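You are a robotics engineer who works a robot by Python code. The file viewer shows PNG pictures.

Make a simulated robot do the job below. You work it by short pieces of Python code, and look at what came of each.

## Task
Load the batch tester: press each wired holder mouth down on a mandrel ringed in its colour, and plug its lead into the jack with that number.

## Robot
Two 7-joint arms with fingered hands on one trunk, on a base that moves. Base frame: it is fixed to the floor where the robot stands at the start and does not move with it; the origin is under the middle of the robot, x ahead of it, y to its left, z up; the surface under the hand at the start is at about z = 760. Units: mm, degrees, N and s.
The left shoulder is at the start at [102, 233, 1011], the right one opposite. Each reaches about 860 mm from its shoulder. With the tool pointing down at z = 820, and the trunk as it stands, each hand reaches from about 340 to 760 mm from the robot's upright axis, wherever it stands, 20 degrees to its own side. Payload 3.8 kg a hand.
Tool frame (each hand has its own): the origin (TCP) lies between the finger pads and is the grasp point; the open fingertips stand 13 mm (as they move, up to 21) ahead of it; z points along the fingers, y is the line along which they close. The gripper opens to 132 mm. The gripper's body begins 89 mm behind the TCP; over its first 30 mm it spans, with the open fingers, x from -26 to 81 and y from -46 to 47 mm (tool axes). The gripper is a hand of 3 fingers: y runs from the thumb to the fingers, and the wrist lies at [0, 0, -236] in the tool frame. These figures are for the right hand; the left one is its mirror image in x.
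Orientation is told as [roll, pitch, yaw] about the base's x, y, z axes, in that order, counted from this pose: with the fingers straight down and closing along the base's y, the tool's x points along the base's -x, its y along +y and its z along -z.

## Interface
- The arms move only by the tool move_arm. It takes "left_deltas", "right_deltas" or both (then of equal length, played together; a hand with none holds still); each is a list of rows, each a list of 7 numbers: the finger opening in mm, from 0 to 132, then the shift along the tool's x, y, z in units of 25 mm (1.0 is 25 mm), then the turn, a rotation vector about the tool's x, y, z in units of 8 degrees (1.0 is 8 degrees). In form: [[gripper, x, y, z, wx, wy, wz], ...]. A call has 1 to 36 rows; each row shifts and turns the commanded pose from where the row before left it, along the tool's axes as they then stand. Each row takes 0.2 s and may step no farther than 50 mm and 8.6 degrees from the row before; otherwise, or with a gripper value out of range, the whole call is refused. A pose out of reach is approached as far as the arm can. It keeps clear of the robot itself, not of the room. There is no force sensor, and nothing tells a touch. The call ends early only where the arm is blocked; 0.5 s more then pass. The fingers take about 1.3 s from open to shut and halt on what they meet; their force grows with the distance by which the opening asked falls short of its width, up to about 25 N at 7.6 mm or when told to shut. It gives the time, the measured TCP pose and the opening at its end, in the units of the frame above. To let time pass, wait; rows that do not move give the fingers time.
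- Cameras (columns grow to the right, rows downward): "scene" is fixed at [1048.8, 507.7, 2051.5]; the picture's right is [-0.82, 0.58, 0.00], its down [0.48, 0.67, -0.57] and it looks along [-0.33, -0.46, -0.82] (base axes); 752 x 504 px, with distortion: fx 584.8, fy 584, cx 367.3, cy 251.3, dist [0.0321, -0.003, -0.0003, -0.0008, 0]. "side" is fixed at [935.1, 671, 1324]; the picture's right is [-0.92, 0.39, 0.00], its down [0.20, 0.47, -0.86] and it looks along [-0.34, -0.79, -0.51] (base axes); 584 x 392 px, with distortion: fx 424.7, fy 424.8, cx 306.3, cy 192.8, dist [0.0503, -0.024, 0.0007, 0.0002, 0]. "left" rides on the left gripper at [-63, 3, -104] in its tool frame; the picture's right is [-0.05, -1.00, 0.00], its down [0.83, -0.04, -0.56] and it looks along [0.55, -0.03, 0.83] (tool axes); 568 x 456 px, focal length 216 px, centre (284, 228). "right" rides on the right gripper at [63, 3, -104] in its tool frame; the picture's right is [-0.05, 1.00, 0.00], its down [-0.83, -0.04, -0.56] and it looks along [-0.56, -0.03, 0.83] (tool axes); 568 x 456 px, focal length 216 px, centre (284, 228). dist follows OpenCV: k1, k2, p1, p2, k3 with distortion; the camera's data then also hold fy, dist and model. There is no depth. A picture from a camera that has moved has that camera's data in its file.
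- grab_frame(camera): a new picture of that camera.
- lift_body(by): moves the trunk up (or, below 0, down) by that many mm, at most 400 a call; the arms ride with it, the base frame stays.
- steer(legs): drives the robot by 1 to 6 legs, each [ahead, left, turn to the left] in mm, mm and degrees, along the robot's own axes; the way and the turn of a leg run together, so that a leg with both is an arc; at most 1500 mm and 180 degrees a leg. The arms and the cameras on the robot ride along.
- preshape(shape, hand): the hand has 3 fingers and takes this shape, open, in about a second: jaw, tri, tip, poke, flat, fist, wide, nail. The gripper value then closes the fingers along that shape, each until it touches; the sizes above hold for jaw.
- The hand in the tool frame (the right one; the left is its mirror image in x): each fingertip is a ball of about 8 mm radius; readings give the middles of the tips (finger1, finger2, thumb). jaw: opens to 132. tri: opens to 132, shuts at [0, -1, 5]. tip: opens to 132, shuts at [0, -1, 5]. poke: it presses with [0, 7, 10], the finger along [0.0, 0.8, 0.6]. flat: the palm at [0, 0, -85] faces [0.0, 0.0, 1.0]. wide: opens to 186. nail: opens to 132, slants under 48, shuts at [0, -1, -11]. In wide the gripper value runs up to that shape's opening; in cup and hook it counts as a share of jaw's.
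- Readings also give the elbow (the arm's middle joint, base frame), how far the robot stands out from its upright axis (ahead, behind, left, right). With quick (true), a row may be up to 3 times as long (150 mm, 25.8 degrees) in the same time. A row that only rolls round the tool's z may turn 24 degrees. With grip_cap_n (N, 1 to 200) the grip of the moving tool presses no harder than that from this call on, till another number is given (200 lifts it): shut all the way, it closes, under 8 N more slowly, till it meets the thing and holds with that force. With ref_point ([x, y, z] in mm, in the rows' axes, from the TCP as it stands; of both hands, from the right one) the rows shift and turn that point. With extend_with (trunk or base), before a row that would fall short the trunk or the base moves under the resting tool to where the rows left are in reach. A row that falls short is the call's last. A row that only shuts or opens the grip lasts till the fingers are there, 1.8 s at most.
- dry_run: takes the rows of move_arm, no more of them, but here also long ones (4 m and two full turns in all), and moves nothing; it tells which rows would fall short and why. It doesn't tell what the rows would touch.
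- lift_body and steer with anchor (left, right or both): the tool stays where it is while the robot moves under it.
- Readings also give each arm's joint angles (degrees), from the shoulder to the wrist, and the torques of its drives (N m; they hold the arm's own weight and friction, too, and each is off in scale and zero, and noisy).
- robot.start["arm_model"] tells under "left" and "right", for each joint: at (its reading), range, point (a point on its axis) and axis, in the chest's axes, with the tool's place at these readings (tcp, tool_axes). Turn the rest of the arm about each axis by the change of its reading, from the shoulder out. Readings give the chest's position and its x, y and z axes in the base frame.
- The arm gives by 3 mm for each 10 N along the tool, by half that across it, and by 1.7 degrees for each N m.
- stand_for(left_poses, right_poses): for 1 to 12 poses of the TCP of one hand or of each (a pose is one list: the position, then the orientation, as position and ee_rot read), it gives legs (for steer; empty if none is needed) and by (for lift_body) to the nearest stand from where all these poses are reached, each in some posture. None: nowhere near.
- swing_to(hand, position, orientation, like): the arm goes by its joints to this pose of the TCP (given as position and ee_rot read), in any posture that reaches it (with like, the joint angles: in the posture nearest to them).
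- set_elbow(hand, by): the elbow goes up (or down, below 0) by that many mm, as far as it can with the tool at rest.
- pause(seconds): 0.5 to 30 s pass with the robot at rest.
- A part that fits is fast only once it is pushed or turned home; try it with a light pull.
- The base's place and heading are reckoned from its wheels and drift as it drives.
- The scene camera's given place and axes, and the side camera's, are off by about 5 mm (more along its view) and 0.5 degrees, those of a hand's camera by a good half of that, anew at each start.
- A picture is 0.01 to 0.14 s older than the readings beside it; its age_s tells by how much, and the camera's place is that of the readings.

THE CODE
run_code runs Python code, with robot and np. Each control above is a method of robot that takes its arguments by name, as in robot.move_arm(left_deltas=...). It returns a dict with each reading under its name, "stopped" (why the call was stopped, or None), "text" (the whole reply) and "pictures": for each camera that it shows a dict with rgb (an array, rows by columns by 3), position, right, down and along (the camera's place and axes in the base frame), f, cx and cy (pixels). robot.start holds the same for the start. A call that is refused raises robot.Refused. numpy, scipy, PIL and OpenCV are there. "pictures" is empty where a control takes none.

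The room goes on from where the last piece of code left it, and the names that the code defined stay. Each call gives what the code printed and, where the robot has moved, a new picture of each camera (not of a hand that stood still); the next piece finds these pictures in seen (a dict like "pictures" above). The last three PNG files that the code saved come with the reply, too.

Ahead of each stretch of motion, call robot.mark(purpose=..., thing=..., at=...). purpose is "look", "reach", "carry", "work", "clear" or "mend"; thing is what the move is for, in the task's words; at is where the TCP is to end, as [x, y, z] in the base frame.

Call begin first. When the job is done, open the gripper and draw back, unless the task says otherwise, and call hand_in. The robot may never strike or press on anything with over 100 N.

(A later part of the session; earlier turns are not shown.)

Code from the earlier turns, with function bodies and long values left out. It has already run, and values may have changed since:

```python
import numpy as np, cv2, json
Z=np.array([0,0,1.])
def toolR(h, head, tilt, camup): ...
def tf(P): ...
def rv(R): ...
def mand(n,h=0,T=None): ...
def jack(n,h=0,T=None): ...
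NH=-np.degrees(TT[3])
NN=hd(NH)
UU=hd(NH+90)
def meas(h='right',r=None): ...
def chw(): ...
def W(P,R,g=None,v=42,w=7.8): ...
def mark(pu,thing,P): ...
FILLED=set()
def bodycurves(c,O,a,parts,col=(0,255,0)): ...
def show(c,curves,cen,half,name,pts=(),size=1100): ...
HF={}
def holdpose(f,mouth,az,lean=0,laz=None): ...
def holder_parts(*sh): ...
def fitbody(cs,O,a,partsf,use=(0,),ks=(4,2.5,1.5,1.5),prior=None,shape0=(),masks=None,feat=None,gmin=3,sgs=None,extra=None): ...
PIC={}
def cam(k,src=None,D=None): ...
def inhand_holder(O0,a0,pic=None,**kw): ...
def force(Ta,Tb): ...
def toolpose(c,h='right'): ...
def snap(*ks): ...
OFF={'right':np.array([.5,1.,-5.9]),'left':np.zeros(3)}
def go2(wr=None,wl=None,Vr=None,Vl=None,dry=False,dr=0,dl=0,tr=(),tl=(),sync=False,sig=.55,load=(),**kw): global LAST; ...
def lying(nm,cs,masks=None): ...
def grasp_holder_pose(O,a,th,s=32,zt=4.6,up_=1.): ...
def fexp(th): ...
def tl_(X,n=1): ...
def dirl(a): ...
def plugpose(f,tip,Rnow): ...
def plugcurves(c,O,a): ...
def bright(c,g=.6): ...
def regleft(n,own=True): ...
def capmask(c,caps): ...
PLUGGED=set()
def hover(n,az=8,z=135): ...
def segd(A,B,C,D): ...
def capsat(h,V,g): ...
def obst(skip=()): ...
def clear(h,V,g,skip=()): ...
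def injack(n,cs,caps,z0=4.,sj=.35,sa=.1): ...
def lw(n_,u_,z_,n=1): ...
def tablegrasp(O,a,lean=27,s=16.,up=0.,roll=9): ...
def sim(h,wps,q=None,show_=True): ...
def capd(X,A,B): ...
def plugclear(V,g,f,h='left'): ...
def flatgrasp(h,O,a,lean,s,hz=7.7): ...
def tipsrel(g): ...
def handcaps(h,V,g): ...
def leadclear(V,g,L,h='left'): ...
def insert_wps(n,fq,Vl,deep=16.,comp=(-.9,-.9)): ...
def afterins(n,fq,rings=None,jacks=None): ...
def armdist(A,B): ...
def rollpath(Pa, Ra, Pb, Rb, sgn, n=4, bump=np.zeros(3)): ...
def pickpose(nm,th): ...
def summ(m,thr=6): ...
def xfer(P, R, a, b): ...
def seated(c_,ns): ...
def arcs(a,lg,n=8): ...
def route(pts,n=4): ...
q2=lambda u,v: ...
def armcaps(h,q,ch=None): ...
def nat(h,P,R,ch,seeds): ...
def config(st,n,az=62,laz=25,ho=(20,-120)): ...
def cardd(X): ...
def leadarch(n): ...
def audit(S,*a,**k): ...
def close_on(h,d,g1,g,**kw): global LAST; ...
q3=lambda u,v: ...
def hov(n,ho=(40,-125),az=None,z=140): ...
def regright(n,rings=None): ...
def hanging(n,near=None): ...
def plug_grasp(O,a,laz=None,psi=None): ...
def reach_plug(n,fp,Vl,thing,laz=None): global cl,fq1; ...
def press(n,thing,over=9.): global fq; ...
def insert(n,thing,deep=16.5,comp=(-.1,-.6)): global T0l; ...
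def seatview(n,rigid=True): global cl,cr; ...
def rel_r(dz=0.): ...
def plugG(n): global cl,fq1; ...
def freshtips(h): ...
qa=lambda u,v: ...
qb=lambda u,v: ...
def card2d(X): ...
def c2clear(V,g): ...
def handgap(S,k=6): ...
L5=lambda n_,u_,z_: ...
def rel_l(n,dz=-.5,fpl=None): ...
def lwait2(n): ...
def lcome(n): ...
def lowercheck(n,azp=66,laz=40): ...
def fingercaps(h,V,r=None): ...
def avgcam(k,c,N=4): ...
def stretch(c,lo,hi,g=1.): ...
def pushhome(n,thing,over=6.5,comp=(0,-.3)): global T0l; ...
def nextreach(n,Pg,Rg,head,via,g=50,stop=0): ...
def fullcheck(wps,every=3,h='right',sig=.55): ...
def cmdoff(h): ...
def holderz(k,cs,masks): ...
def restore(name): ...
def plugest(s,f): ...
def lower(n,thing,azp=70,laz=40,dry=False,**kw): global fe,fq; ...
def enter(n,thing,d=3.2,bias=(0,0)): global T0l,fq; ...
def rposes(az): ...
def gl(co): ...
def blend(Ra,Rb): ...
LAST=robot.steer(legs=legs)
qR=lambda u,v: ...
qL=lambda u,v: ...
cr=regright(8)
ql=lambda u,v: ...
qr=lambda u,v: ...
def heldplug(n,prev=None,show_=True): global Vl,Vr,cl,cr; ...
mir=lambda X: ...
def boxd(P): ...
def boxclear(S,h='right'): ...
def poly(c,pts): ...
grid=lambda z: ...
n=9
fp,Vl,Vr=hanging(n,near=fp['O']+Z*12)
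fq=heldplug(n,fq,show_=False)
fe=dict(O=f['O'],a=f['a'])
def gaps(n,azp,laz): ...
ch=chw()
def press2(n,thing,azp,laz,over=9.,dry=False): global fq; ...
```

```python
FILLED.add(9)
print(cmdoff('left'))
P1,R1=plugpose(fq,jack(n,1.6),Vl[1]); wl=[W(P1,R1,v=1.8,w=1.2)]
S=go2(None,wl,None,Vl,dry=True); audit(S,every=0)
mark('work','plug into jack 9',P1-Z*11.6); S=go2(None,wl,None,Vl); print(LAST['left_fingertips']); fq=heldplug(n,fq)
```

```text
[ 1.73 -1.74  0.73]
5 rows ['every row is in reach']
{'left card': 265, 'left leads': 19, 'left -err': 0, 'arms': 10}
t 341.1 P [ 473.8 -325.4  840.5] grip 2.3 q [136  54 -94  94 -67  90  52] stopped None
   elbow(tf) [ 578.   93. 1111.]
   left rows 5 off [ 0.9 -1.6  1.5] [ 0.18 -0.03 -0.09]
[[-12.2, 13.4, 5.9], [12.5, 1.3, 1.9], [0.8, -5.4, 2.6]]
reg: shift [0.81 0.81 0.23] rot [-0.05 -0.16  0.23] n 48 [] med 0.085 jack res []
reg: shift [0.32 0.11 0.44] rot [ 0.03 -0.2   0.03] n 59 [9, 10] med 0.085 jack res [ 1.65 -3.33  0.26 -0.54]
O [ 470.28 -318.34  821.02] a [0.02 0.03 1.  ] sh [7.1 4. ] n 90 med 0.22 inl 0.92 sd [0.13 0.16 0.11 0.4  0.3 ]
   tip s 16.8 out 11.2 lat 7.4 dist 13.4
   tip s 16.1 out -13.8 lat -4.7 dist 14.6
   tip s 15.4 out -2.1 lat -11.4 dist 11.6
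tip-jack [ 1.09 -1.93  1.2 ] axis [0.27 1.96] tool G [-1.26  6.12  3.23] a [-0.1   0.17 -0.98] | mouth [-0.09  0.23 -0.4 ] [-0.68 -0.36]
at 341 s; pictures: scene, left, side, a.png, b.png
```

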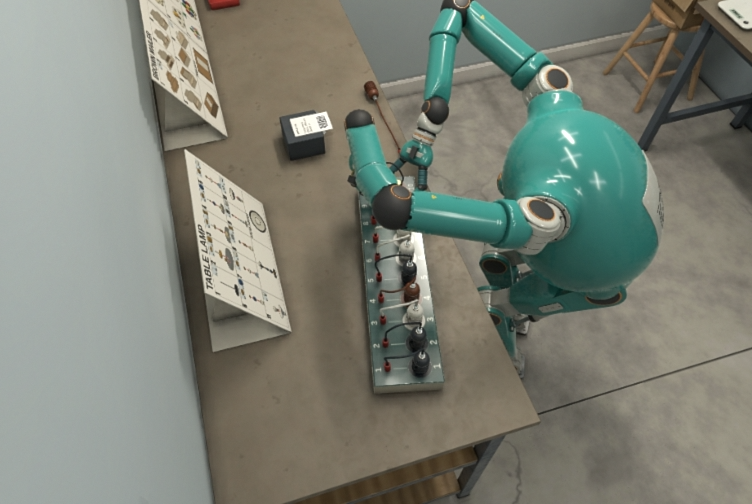

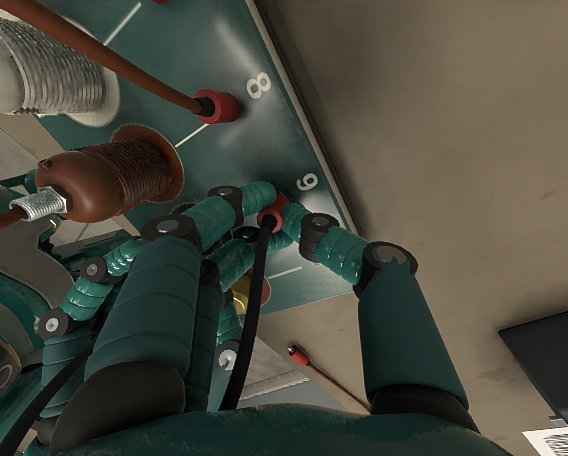

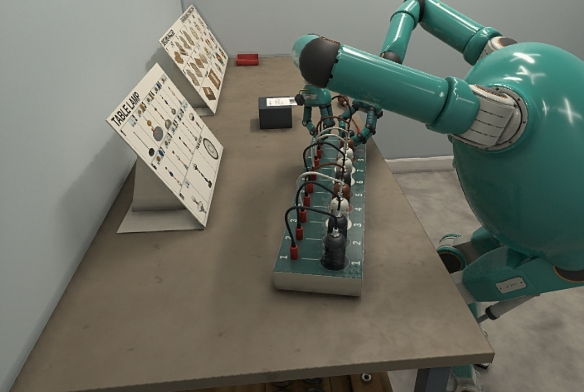

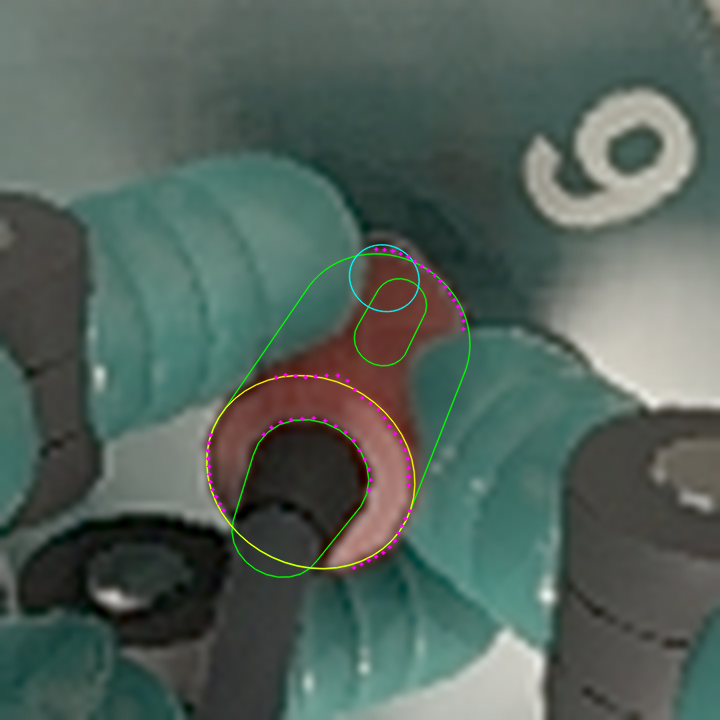

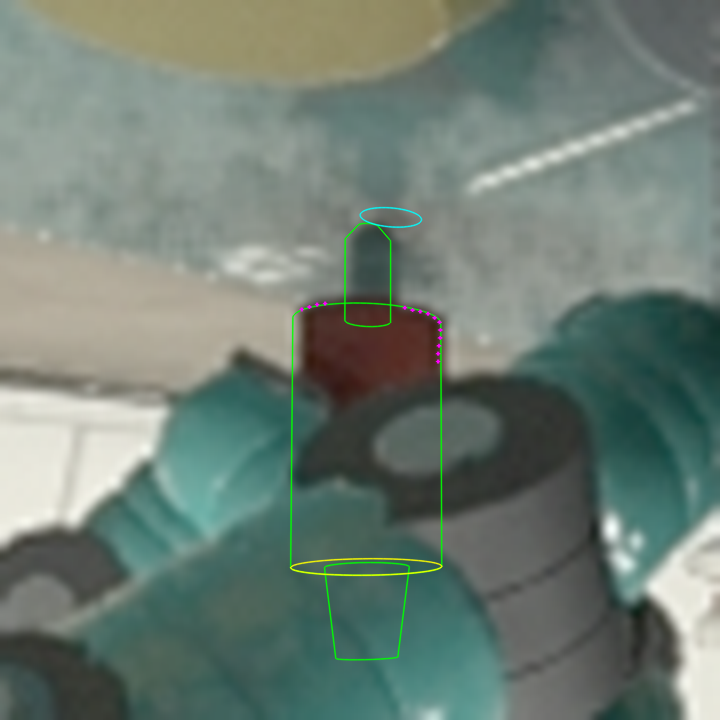

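```python
print(cmdoff('left'))
t=enter(9,'plug into jack 9',bias=(0.25,-0.25)); print(t)
```

```text
[ 0.61  0.03 -0.89]
t 342.6 P [ 472.5 -323.5  835.8] grip 2.3 q [136  52 -94  94 -68  90  53] stopped None
   elbow(tf) [ 579.   85. 1109.]
   left rows 5 off [-0.8  0.9 -0.2] [-0.48 -0.24  0.12]
force [-0.63  1.13 -3.37] [[-12.2, 13.4, 5.9], [12.5, 1.3, 1.9], [-0.8, -3.8, 1.8]]
reg: shift [ 0.41  1.23 -0.26] rot [ 0.04 -0.14  0.3 ] n 48 [10] med 0.095 jack res [ 0.08 -0.24]
reg: shift [0.28 0.13 0.43] rot [ 0.02 -0.21  0.02] n 59 [9, 10] med 0.11 jack res [ 0.23 -1.11  0.13 -0.52]
O [ 470.77 -316.83  818.1 ] a [-0.03  0.01  1.  ] sh [7.1 4. ] n 88 med 0.24 inl 0.94 sd [0.11 0.13 0.13 0.34 0.29]
   tip s 16.4 out 11.1 lat 7.5 dist 13.4
   tip s 16.0 out -13.9 lat -4.8 dist 14.7
   tip s 16.2 out -0.6 lat -10.0 dist 10.0
tip-jack [ 1.07  0.02 -1.72] axis [-1.7  -0.27] tool G [-1.32  6.2   2.95] a [-0.08  0.19 -0.98] | mouth [-0.13  0.21 -0.43] [-0.67 -0.35]
[ 1.07  0.02 -1.72]
at 343 s; pictures: scene, left, side, a.png, b.png
```

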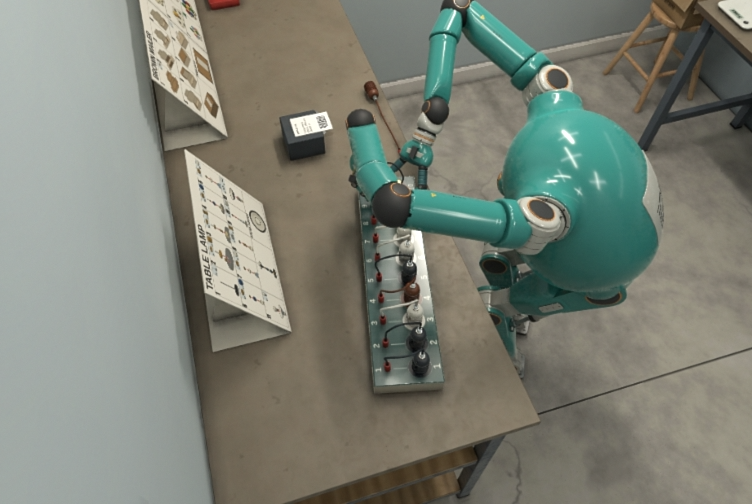

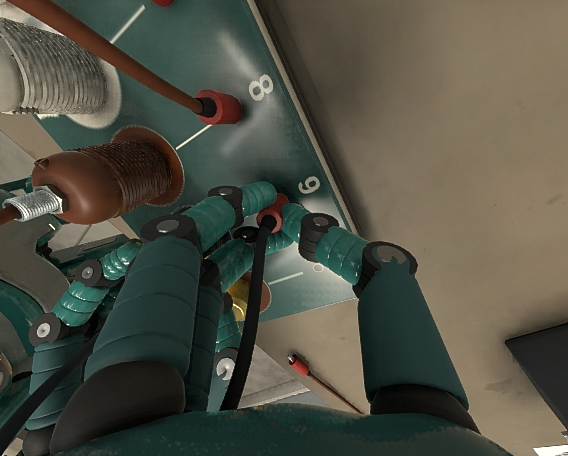

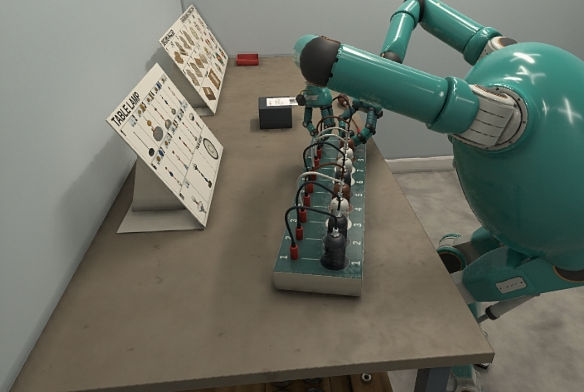

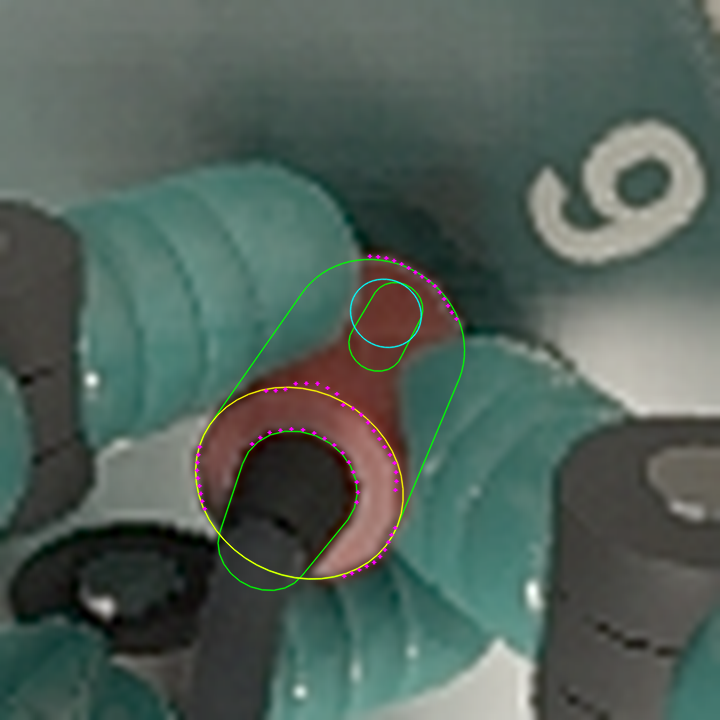

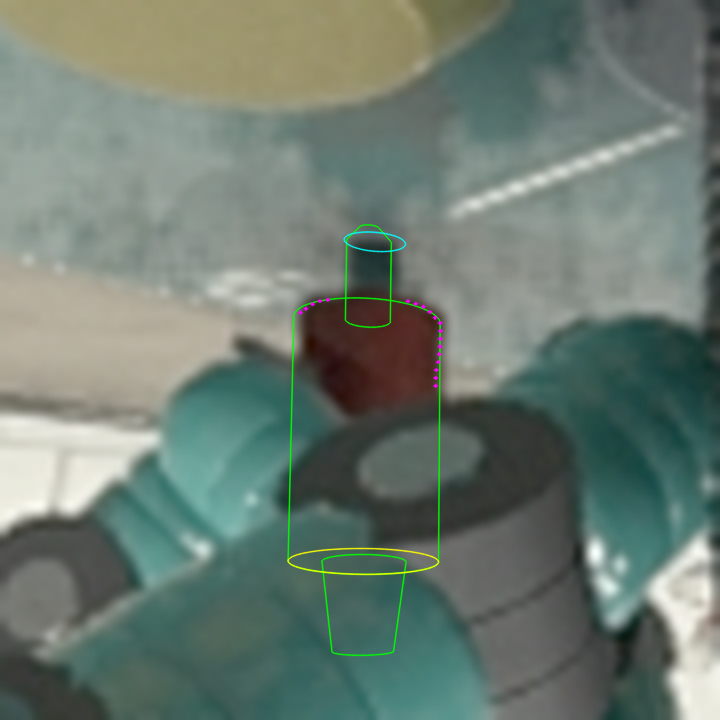

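```python
f=pushhome(9,'plug into jack 9',comp=(0.35,-0.15))
```

```text
t 344.3 P [ 475.5 -326.2  827.8] grip 1.1 q [135  52 -94  92 -67  90  52] stopped None
   elbow(tf) [ 579.   83. 1101.]
   left rows 6 off [ 2.8 -2.4  6.9] [ 0.3  -0.35 -0.07]
force [ -2.94  -1.36 -12.16] [[-12.2, 13.4, 5.9], [12.3, 0.0, 2.2], [0.5, -2.8, 0.6]]
reg: shift [ 0.36  0.81 -1.32] rot [ 0.05 -0.21  0.25] n 48 [10] med 0.075 jack res [ 0.05 -0.27]
rigid tip [  1.75  -0.38 -10.42] [-0.39 -0.24]
reg: shift [0.27 0.14 0.47] rot [ 0.04 -0.17  0.03] n 59 [10] med 0.11 jack res [ 0.45 -0.51]
O [ 470.6  -316.88  810.36] a [-0.01  0.02  1.  ] sh [7.1 4. ] n 85 med 0.17 inl 0.87 sd [0.11 0.11 0.17 0.3  0.26]
  front [ 0.66 -0.16  0.54] rim [ 0.22  0.08 25.73] axis [-1.    0.55]
at 344 s; pictures: scene, left, side, a.png, b.png
```

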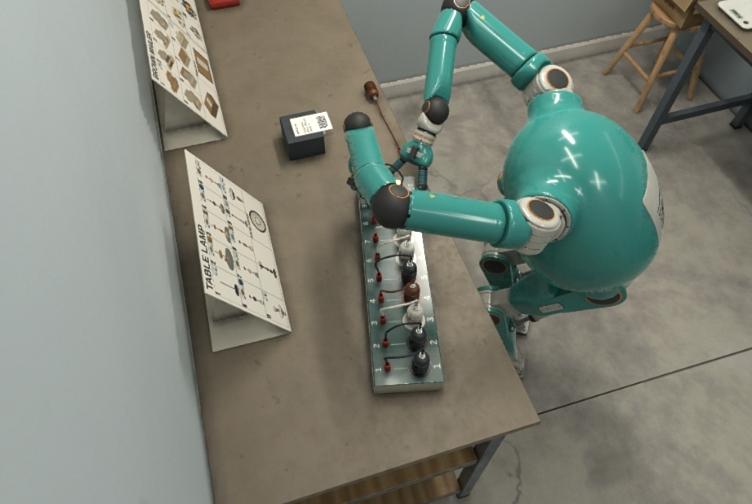

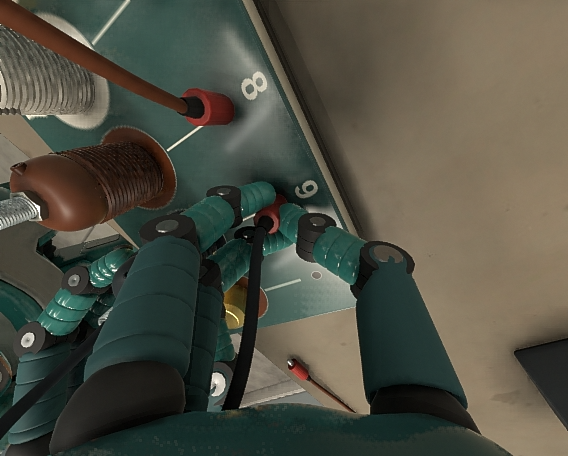

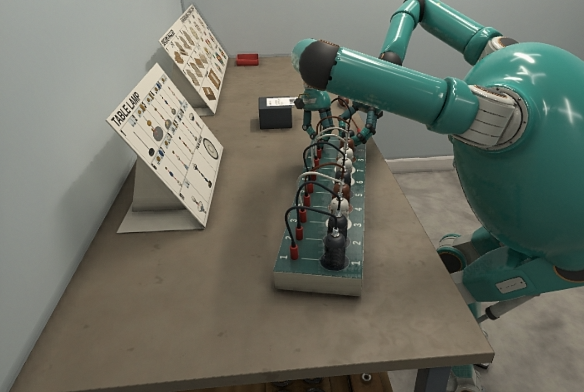

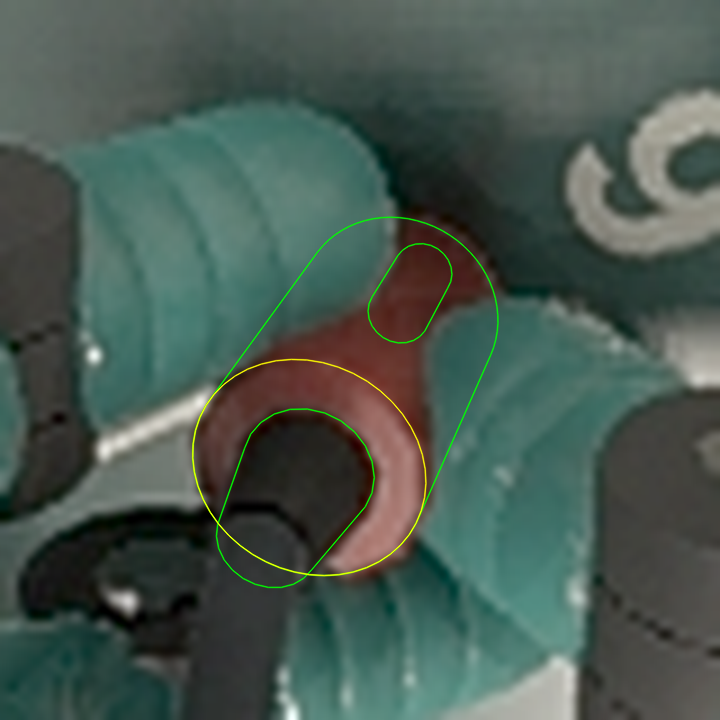

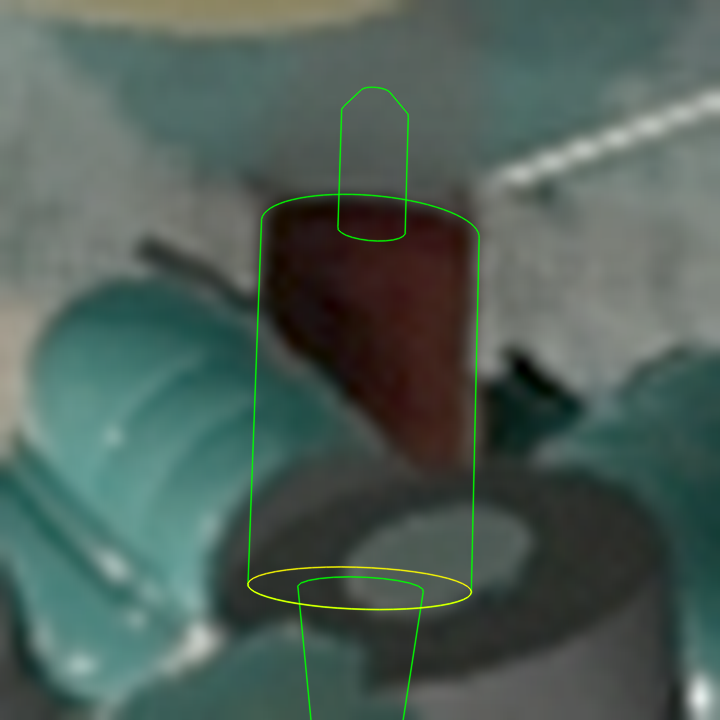

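```python
PLUGGED.add(9)
for h in ('right','left'): OFF[h]=cmdoff(h); print(h,OFF[h])
Pg,Rg,head=grasp_holder_pose(HF['B3']['O'],HF['B3']['a'],42); Pg=Pg-1.5*Rg[:,1]; print(tf(Pg),head,np.degrees(np.linalg.norm(rv(Rg@meas()[1].T))))
wr,wl=nextreach(9,Pg,Rg,head,via=[(448,-265,900,.2),(422,-420,910,.62),(402,-560,878,.95)],stop=1)
Pl,Rl=meas('left'); bl=blend(Rl,wl[4]['R']); c_=Rl[:,1]*3.; c_[2]=0
wl[1]=W(Pl-Z*.2+c_*.3,Rl,24,v=10); wl[2]=W(Pl+Z*2.5+c_,bl(.08),30,v=1.8,w=2); wl[3]=W(mand(9,50)+NN*95+UU*17,bl(.6),31,v=18,w=4)
S=go2(wr,wl,dry=True); audit(S,every=2); print(handgap(S,8))
for i in range(11):
    P,R,g=S['left'][i]; print(i,np.round(tl_(P,9),1),round(g,1),clear('left',(P,R),max(g,4),()),'|',np.round(tl_(S['right'][i][0],9),1),round(S['right'][i][2],1),clear('right',S['right'][i][:2],max(S['right'][i][2],32),(9,))[0][0])
```

```text
right [ 0.01 -0.07 -7.58]
left [-1.46  1.65 -7.95]
[ 397.01 -634.32  783.42] -107.84828597471136 97.86763554716461
21 rows ['every row is in reach']
0 arms 11  | r [ 471 -147  838] q[ 137   60 -102  131 -120   29  139] card 353 lead -11 e 0 | l [ 550 -166  822] q[134  52 -95  92 -68  90  52] card 257 lead -34 e 0
2 arms 14  | r [ 469 -149  847] q[ 137   61 -100  131 -117   29  137] card 349 lead -11 e 0 | l [ 551 -167  828] q[135  52 -94  92 -67  91  51] card 258 lead -34 e 0
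4 arms 35  | r [ 450 -169  883] q[ 143   68 -100  134 -103   29  126] card 376 lead 16 e 0 | l [ 551 -164  831] q[135  53 -94  93 -67  90  50] card 260 lead -38 e 0
6 arms 69  | r [ 447 -230  897] q[ 148   73 -103  127  -75   39   92] card 382 lead 57 e 0 | l [ 560 -155  847] q[134  59 -91  96 -67  87  44] card 257 lead -37 e 0
8 arms 122  | r [ 443 -294  902] q[ 149   73 -100  119  -68   57   74] card 386 lead 119 e 0 | l [ 572 -148  877] q[134  65 -88  97 -64  87  36] card 259 lead -20 e 0
10 arms 171  | r [ 434 -351  906] q[ 149   72 -100  113  -70   71   63] card 401 lead 166 e 0 | l [ 585 -151  928] q[136  67 -84  92 -60  90  29] card 270 lead 5 e 0
12 arms 208  | r [ 424 -408  909] q[ 150   71 -101  109  -75   82   54] card 421 lead 213 e 0 | l [ 591 -158  955] q[139  65 -83  87 -59  93  27] card 277 lead 20 e 0
14 arms 229  | r [ 415 -471  898] q[ 148   71 -104  108  -85   88   45] card 442 lead 253 e 0 | l [ 591 -158  955] q[139  65 -83  87 -59  93  27] card 277 lead 20 e 0
16 arms 236  | r [ 406 -536  883] q[ 146   71 -108  108  -98   91   37] card 460 lead 259 e 0 | l [ 591 -158  955] q[139  65 -83  87 -59  93  27] card 277 lead 20 e 0
18 arms 258  | r [ 399 -594  852] q[ 141   73 -112  106 -108   89   31] card 478 lead 274 e 0 | l [ 591 -158  955] q[139  65 -83  87 -59  93  27] card 277 lead 20 e 0
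20 arms 278  | r [ 397 -624  829] q[ 137   74 -112  103 -113   86   29] card 485 lead 290 e 0 | l [ 591 -158  955] q[139  65 -84  87 -59  93  27] card 277 lead 20 e 0
{'right card': 350, 'right leads': -13, 'right -err': 0, 'left card': 256, 'left leads': -41, 'left -err': 0, 'arms': 11}
[np.float64(13.9), np.float64(14.8), np.float64(12.1), np.float64(24.2), np.float64(38.5), np.float64(67.9), np.float64(95.8), np.float64(129.4)]
0 [82.  -5.2 11.9] 0.0 ([(np.float64(-4.7), 'P9', 0), (np.float64(-4.0), 'P9', 4)], 'panel', np.float64(-2.7)) | [ 0.1 -4.4 28.4] 20.0 (np.float64(15.1), 'H8', 4)
1 [83.  -5.4 16.1] 1.1 ([(np.float64(-5.1), 'P9', 0), (np.float64(-3.9), 'P9', 4)], 'panel', np.float64(1.4)) | [ 0.  -4.4 32.6] 24.8 (np.float64(15.1), 'H8', 4)
2 [82.9 -5.2 17.8] 20.1 ([(np.float64(-2.1), 'P9', 0), (np.float64(-1.2), 'P9', 4)], 'panel', np.float64(1.7)) | [-1.6 -6.7 37.6] 44.8 (np.float64(16.4), 'H8', 4)
3 [82.1 -4.7 18.9] 26.4 ([(np.float64(0.6), 'P9', 0), (np.float64(1.4), 'P9', 4)], 'panel', np.float64(2.2)) | [ -8.2 -16.   53.8] 46.8 (np.float64(29.3), 'H8', 4)
4 [82.  -3.3 21.4] 29.4 ([(np.float64(1.7), 'P9', 0), (np.float64(4.0), 'P9', 4)], 'panel', np.float64(4.7)) | [-15.4 -30.   73.3] 47.7 (np.float64(40.6), 'M10', 8)
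5 [84.7  1.4 28.2] 30.3 ([(np.float64(1.1), 'P9', 0), (np.float64(4.0), 'S9', 0)], 'panel', np.float64(11.9)) | [-13.6 -55.7  83.8] 48.5 (np.float64(51.7), 'M10', 8)
6 [89.   8.  37.4] 30.6 ([(np.float64(4.6), 'S9', 0), (np.float64(6.2), 'P9', 0)], 'panel', np.float64(21.7)) | [ -4.9 -90.1  87.3] 49.3 (np.float64(52.5), 'M10', 0)
7 [93.6 14.1 48.2] 30.9 ([(np.float64(11.8), 'S9', 0), (np.float64(12.8), 'S8', 4)], 'panel', np.float64(33.3)) | [   2.8 -123.8   90. ] 50.0 (np.float64(65.5), 'M10', 4)
8 [99.  17.7 67.2] 31.3 ([(np.float64(23.6), 'S8', 4), (np.float64(27.0), 'S9', 0)], 'panel', np.float64(53.1)) | [   6.  -153.8   92. ] 50.0 (np.float64(82.0), 'M10', 4)
9 [105.1  18.9  92.4] 31.8 ([(np.float64(45.8), 'S8', 4), (np.float64(49.7), 'S9', 0)], 'panel', np.float64(77.3)) | [   7.8 -182.5   93.9] 50.0 (np.float64(103.9), 'M10', 4)
10 [111.9  17.1 117.8] 32.0 ([(np.float64(70.9), 'S8', 4), (np.float64(73.4), 'S9', 0)], 'panel', np.float64(101.9)) | [   9.5 -211.1   95.7] 50.0 (np.float64(129.2), 'M10', 4)
at 344 s; pictures: scene, side
```

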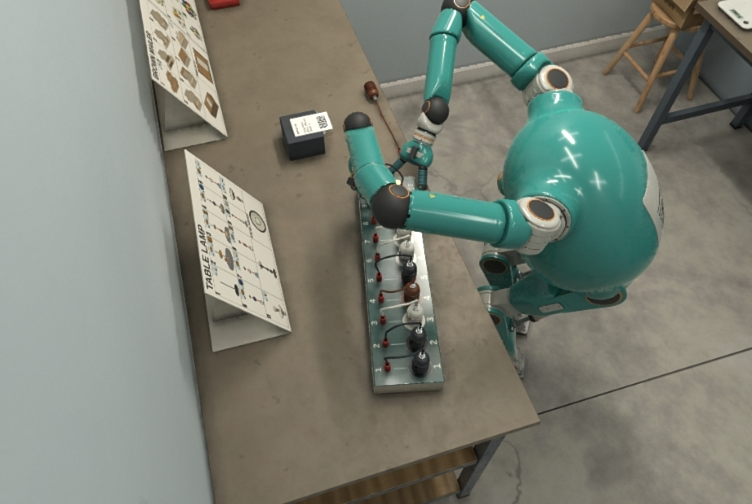

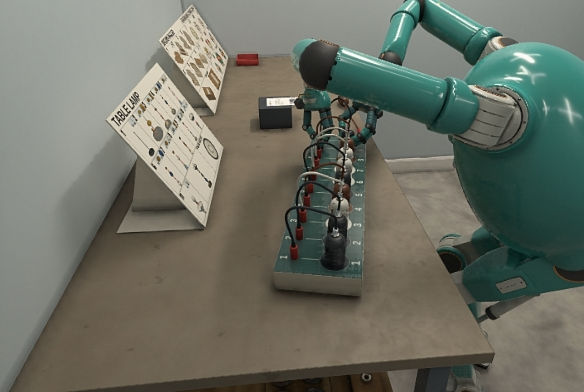

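```python
c_=Rl[:,1]*5.5; c_[2]=0
wl[1]=W(Pl-Z*.0+c_*.3,Rl,26,v=10); wl[2]=W(Pl+Z*3+c_,bl(.08),33,v=2.2,w=2); wl[3]=W(mand(9,50)+NN*92+UU*17,bl(.6),33,v=18,w=4)
S=go2(wr,wl,dry=True); audit(S,every=0); print(handgap(S,8))
def cl_to(h,V,g,names):
    cs=capsat(h,V,g); return {nm:min((round(segd(A,B,C,D)-r1-r2),i) for i,(A,B,r1) in enumerate(cs)) for nm,C,D,r2 in obst(()) if nm in names}
for i in range(11):
    P,R,g=S['left'][i]; print(i,np.round(tl_(P,9),1),round(g,1),cl_to('left',(P,R),max(g,4),('P9','S9','H9','N9','P8','S8','H8')),clear('left',(P,R),max(g,4),())[2])
print(boxclear(S))
```

```text
21 rows ['every row is in reach']
{'right card': 350, 'right leads': -13, 'right -err': 0, 'left card': 257, 'left leads': -43, 'left -err': 0, 'arms': 11}
[np.float64(14.0), np.float64(14.8), np.float64(11.7), np.float64(23.8), np.float64(37.5), np.float64(65.4), np.float64(92.4), np.float64(127.1)]
0 [82.  -5.2 12. ] 0.0 {'H8': (46, 7), 'H9': (20, 3), 'N9': (31, 3), 'P8': (25, 5), 'S8': (28, 5), 'P9': (-5, 0), 'S9': (1, 5)} -2.6
1 [82.9 -5.4 16.4] 2.4 {'H8': (48, 7), 'H9': (22, 3), 'N9': (32, 3), 'P8': (26, 5), 'S8': (28, 5), 'P9': (-5, 0), 'S9': (0, 5)} 1.7
2 [82.3 -4.9 18. ] 22.2 {'H8': (43, 5), 'H9': (19, 1), 'N9': (28, 3), 'P8': (26, 5), 'S8': (26, 5), 'P9': (-1, 0), 'S9': (5, 0)} 1.6
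3 [81.  -4.1 19.1] 28.5 {'H8': (40, 5), 'H9': (15, 1), 'N9': (25, 3), 'P8': (25, 4), 'S8': (25, 5), 'P9': (2, 0), 'S9': (8, 0)} 2.2
4 [80.  -2.8 21. ] 31.7 {'H8': (37, 5), 'H9': (14, 1), 'N9': (24, 3), 'P8': (23, 4), 'S8': (24, 5), 'P9': (5, 0), 'S9': (9, 0)} 4.0
5 [81.7  1.2 26.8] 33.0 {'H8': (36, 5), 'H9': (16, 1), 'N9': (28, 3), 'P8': (19, 4), 'S8': (20, 5), 'P9': (5, 0), 'S9': (8, 0)} 10.1
6 [85.7  7.4 35.9] 33.0 {'H8': (35, 1), 'H9': (24, 1), 'N9': (36, 1), 'P8': (14, 4), 'S8': (15, 4), 'P9': (8, 0), 'S9': (8, 0)} 19.9
7 [90.1 13.5 46.3] 33.0 {'H8': (37, 1), 'H9': (35, 1), 'N9': (44, 1), 'P8': (15, 4), 'S8': (11, 4), 'P9': (16, 0), 'S9': (13, 0)} 31.2
8 [96.1 17.5 64.4] 32.8 {'H8': (47, 1), 'H9': (48, 0), 'N9': (54, 1), 'P8': (27, 4), 'S8': (20, 4), 'P9': (32, 0), 'S9': (25, 0)} 50.2
9 [103.6  18.9  89.9] 32.3 {'H8': (67, 0), 'H9': (65, 0), 'N9': (69, 0), 'P8': (51, 4), 'S8': (43, 4), 'P9': (56, 0), 'S9': (47, 0)} 74.9
10 [111.3  17.3 116.1] 32.0 {'H8': (87, 0), 'H9': (85, 0), 'N9': (84, 0), 'P8': (77, 4), 'S8': (69, 4), 'P9': (80, 0), 'S9': (72, 0)} 100.2
[231, 231, 226, 225, 224, 211, 189, 167, 149, 132, 119, 111, 108, 108, 107, 106, 106, 104, 97, 96, 97]
at 344 s; pictures: scene, side
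```

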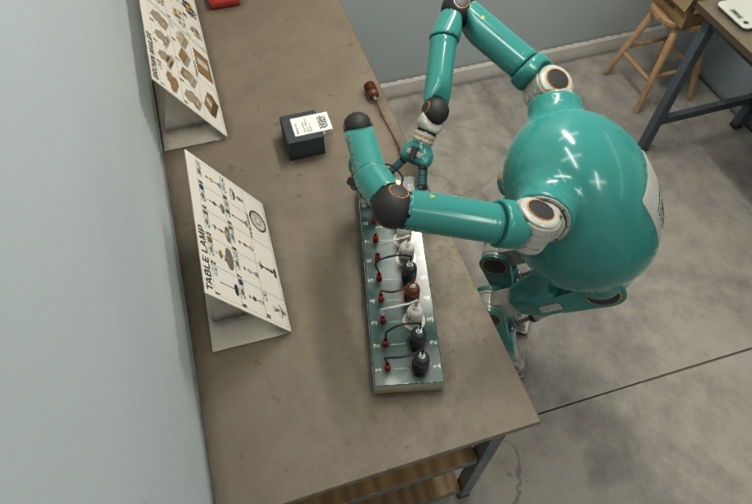

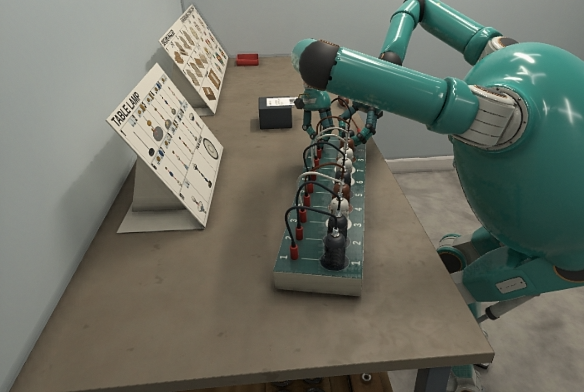

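```python
audit(S,every=0,skip=(9,))
mark('reach','brown holder',Pg); S=go2(wr,wl)
snap(); c=cam('right'); HF['B3']=lying('B3',[c]); f=HF['B3']
show(bright(c,.7),bodycurves(c,f['O'],f['a'],holder_parts()),f['O']+f['a']*25,90,'a.png',pts=f['E'][0],size=800)
cl=regleft(9); caps=fingercaps('left',toolpose(cl,'left'))+[(mand(k,12),mand(k,45),19.5) for k in FILLED]
for k in (8,9): print(k); injack(k,[cl],caps,z0=1.)
show(bright(cl,.7),plugcurves(cl,jack(8),Z)+plugcurves(cl,jack(9),Z)+bodycurves(cl,mand(8),Z,holder_parts()),jack(9,10),90,'b.png',size=900)
```

```text
{'right card': 350, 'right leads': 42, 'right -err': 0, 'left card': 257, 'left leads': -11, 'left -err': 0, 'arms': 11}
t 349.1 P [ 188.6 -714.8  831.5] grip 49.0 q [ 142   72 -119  103 -111   83   30] stopped None
   elbow(tf) [ 133. -526. 1125.]
   right rows 21 off [-1.1  0.3  2.1] [ 0.18  0.57 -0.22]
t 349.1 P [ 515.  -330.6  955.4] grip 31.9 q [139  66 -83  87 -59  93  28] stopped None
   elbow(tf) [ 582.  158. 1132.]
   left rows 21 off [-0.9 -1.2  0.6] [-0.24  0.14  0.27]
O [ 172.86 -757.74  778.95] a [ 0.31  0.95 -0.  ] sh [] n 184 med 0.22 inl 0.84 sd [0.09 0.11 0.28 0.27 0.13]
  moved [-2.25  0.07  1.19] head -108.0
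reg: shift [ 0.06  0.37 -1.31] rot [-0.12 -0.13  0.17] n 61 [10] med 0.085 jack res [-0.11 -0.17]
8
O [ 500.96 -264.88  810.83] a [-0.    0.03  1.  ] sh [7.1 4. ] n 57 med 0.14 inl 1.0 sd [0.3  0.16 0.94 0.37 0.89]
  front [0.36 0.05 1.  ] rim [ 0.02  0.62 26.19] axis [-0.78  1.31]
9
O [ 470.07 -316.53  811.34] a [ 0.02 -0.02  1.  ] sh [7.1 4. ] n 47 med 0.15 inl 1.0 sd [0.36 0.17 1.07 0.98 1.24]
  front [ 0.03 -0.13  1.51] rim [ 0.83 -0.33 26.7 ] axis [ 1.82 -0.44]
at 349 s; pictures: scene, right, left, side, a.png, b.png
```

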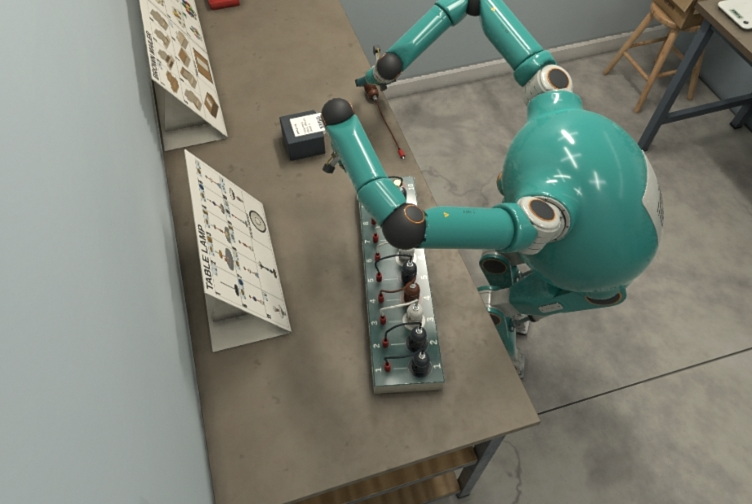

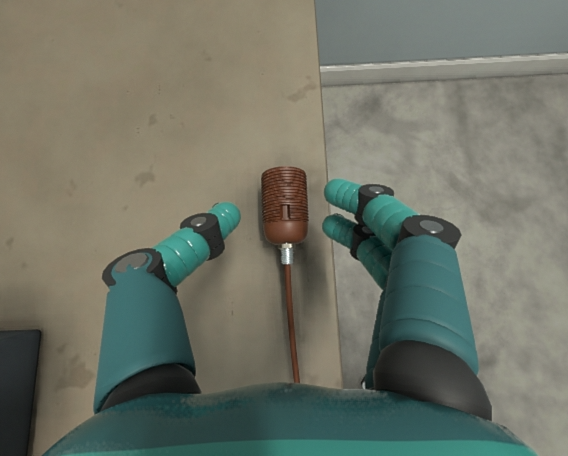

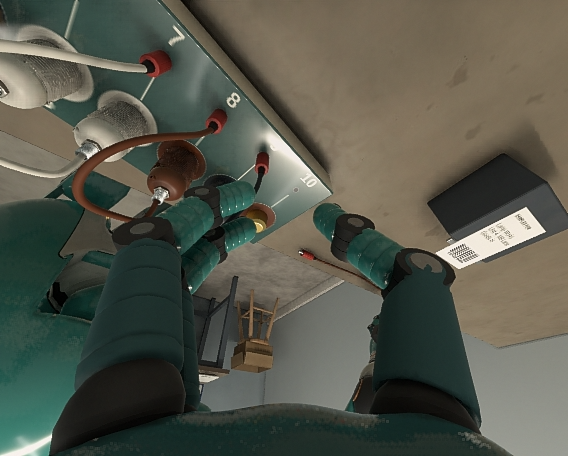

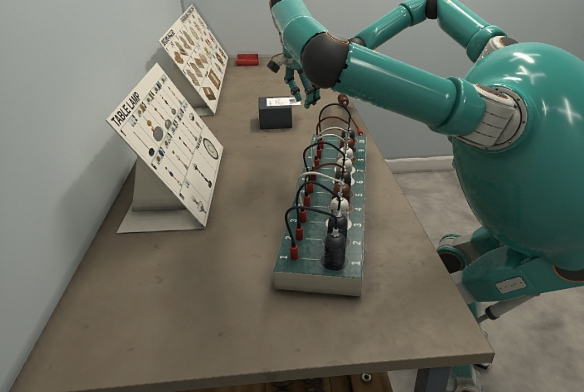

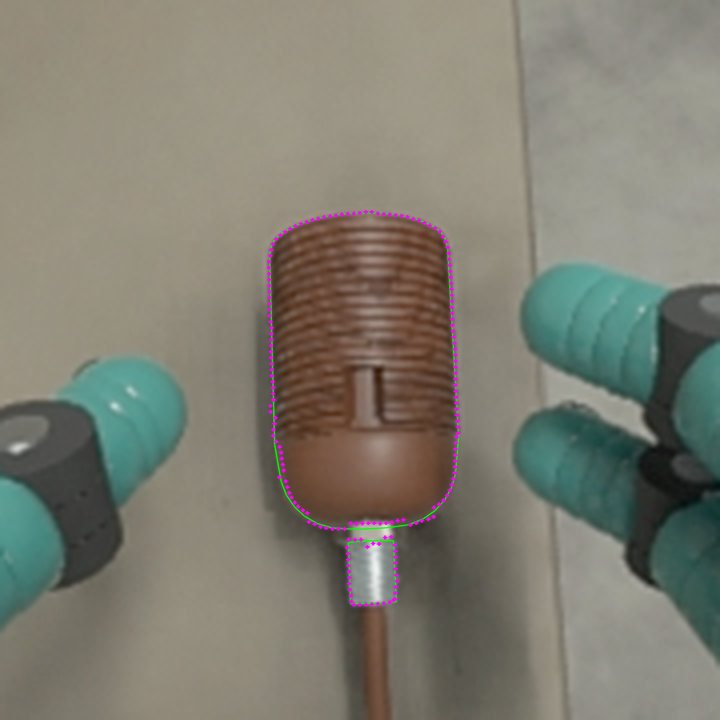

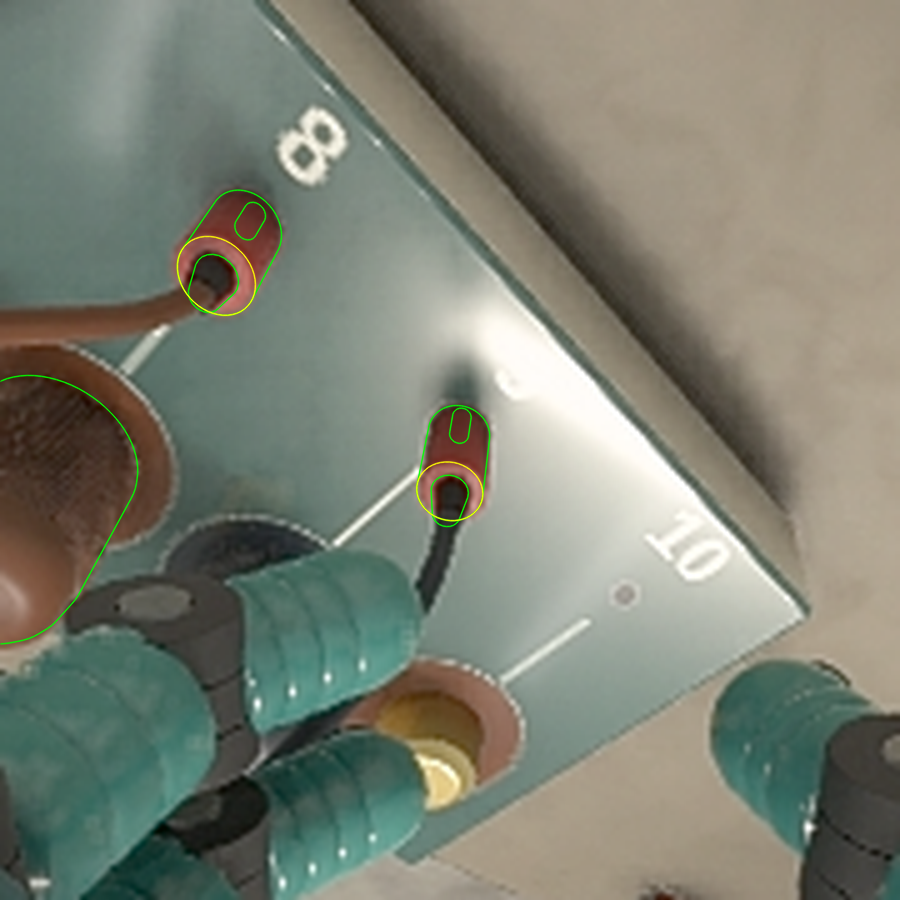

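```python
Pg,Rg,head=grasp_holder_pose(HF['B3']['O'],HF['B3']['a'],42); Pg=Pg-2*Rg[:,1]; print(Pg-meas()[0],cmdoff('right'))
mark('reach','brown holder',Pg); S=go2([W(Pg,Rg,50,v=15)])
snap(); f=inhand_holder(fexp(42)['O'],fexp(42)['a'],pic=PIC['right'],sa=.03); G=f['O']+32*f['a']; print('G',G,LAST['right_fingertips'])
```

```text
[ -3.67  -9.94 -48.08] [ 1.28  0.1  -1.22]
t 350.6 P [ 186.5 -724.3  782. ] grip 49.0 q [ 136   71 -120  102 -115   79   34] stopped None
   elbow(tf) [ 145. -529. 1101.]
   right rows 5 off [ 1.6  0.5 -1.4] [-0.24  0.23  0.11]
O [23.95  2.31 22.79] a [-0.68 -0.05 -0.73] sh [] n 261 med 0.47 inl 0.72 sd [0.21 0.08 0.23 0.33 0.56]
theta 46.8 G [ 2.07  0.65 -0.49]
G [ 2.07  0.65 -0.49] [[12.0, 31.9, 6.0], [-12.0, 32.7, 4.5], [1.0, -32.4, 4.1]]
at 351 s; pictures: scene, right, side, a.png
```

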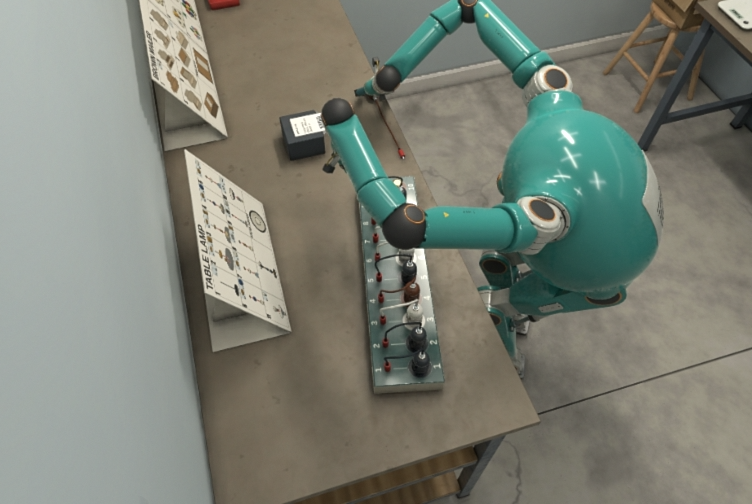

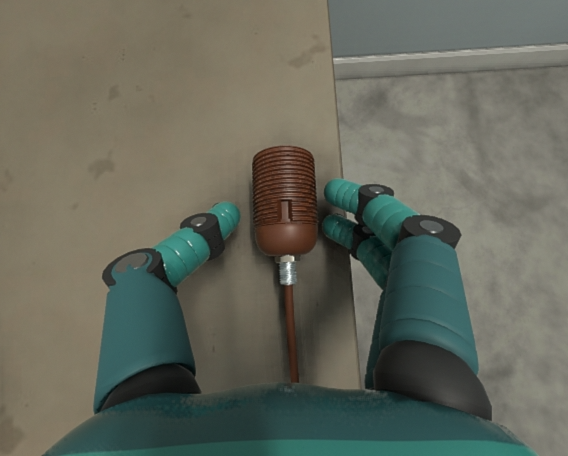

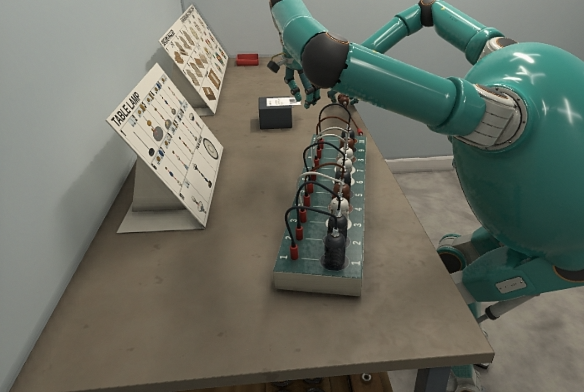

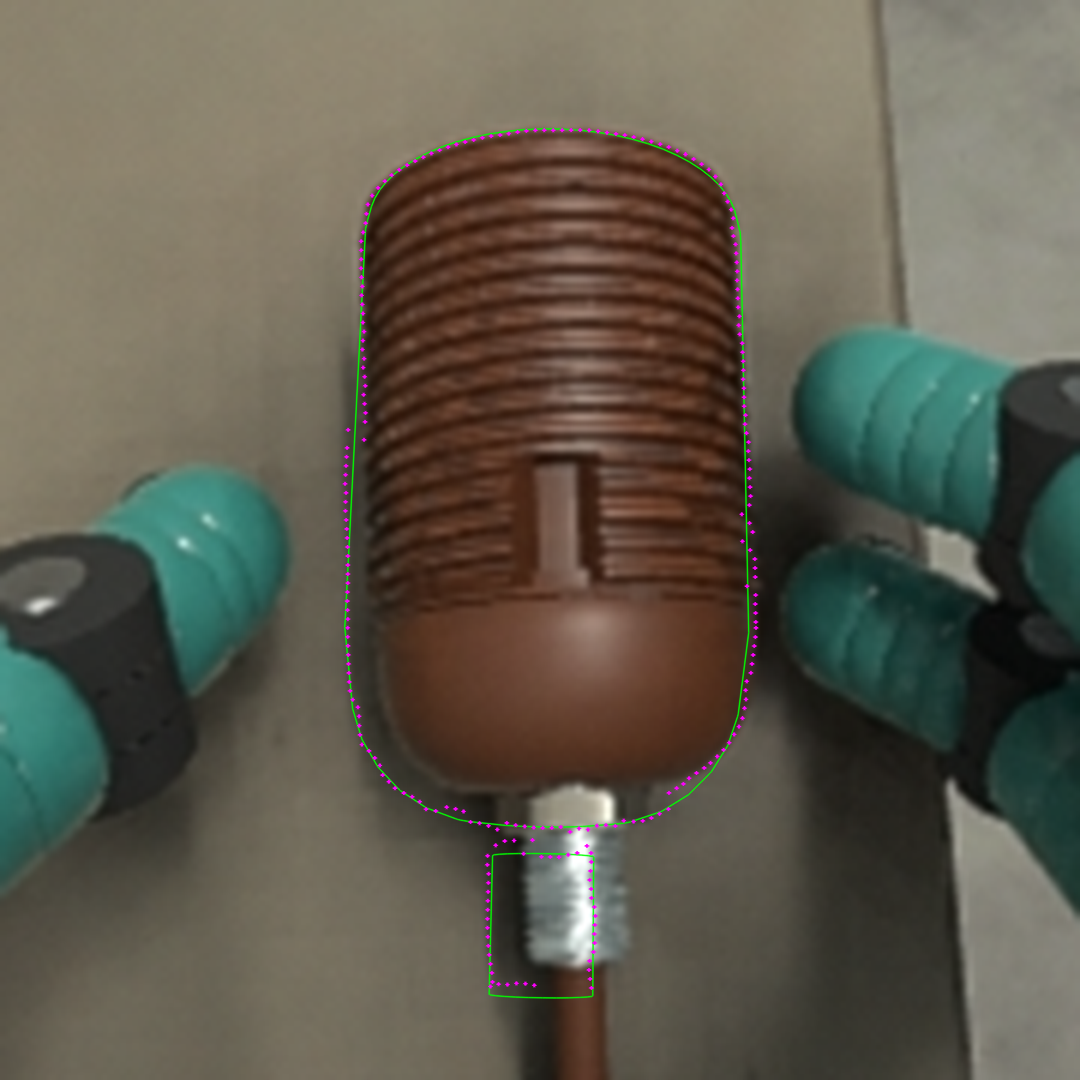

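```python
a0=np.array([-.748,-.01,-.663]); a0/=np.linalg.norm(a0)
f=inhand_holder(np.array([24.6,2.1,26.2]),a0,pic=PIC['right'],sa=.02); G=f['O']+32*f['a']; print('G',G)
```

```text
O [24.85  1.71 25.57] a [-0.75  0.   -0.66] sh [] n 258 med 0.25 inl 0.88 sd [0.17 0.05 0.23 0.3  0.41]
theta 41.1 G [0.72 1.78 4.55]
G [0.72 1.78 4.55]
at 351 s; pictures: a.png
```

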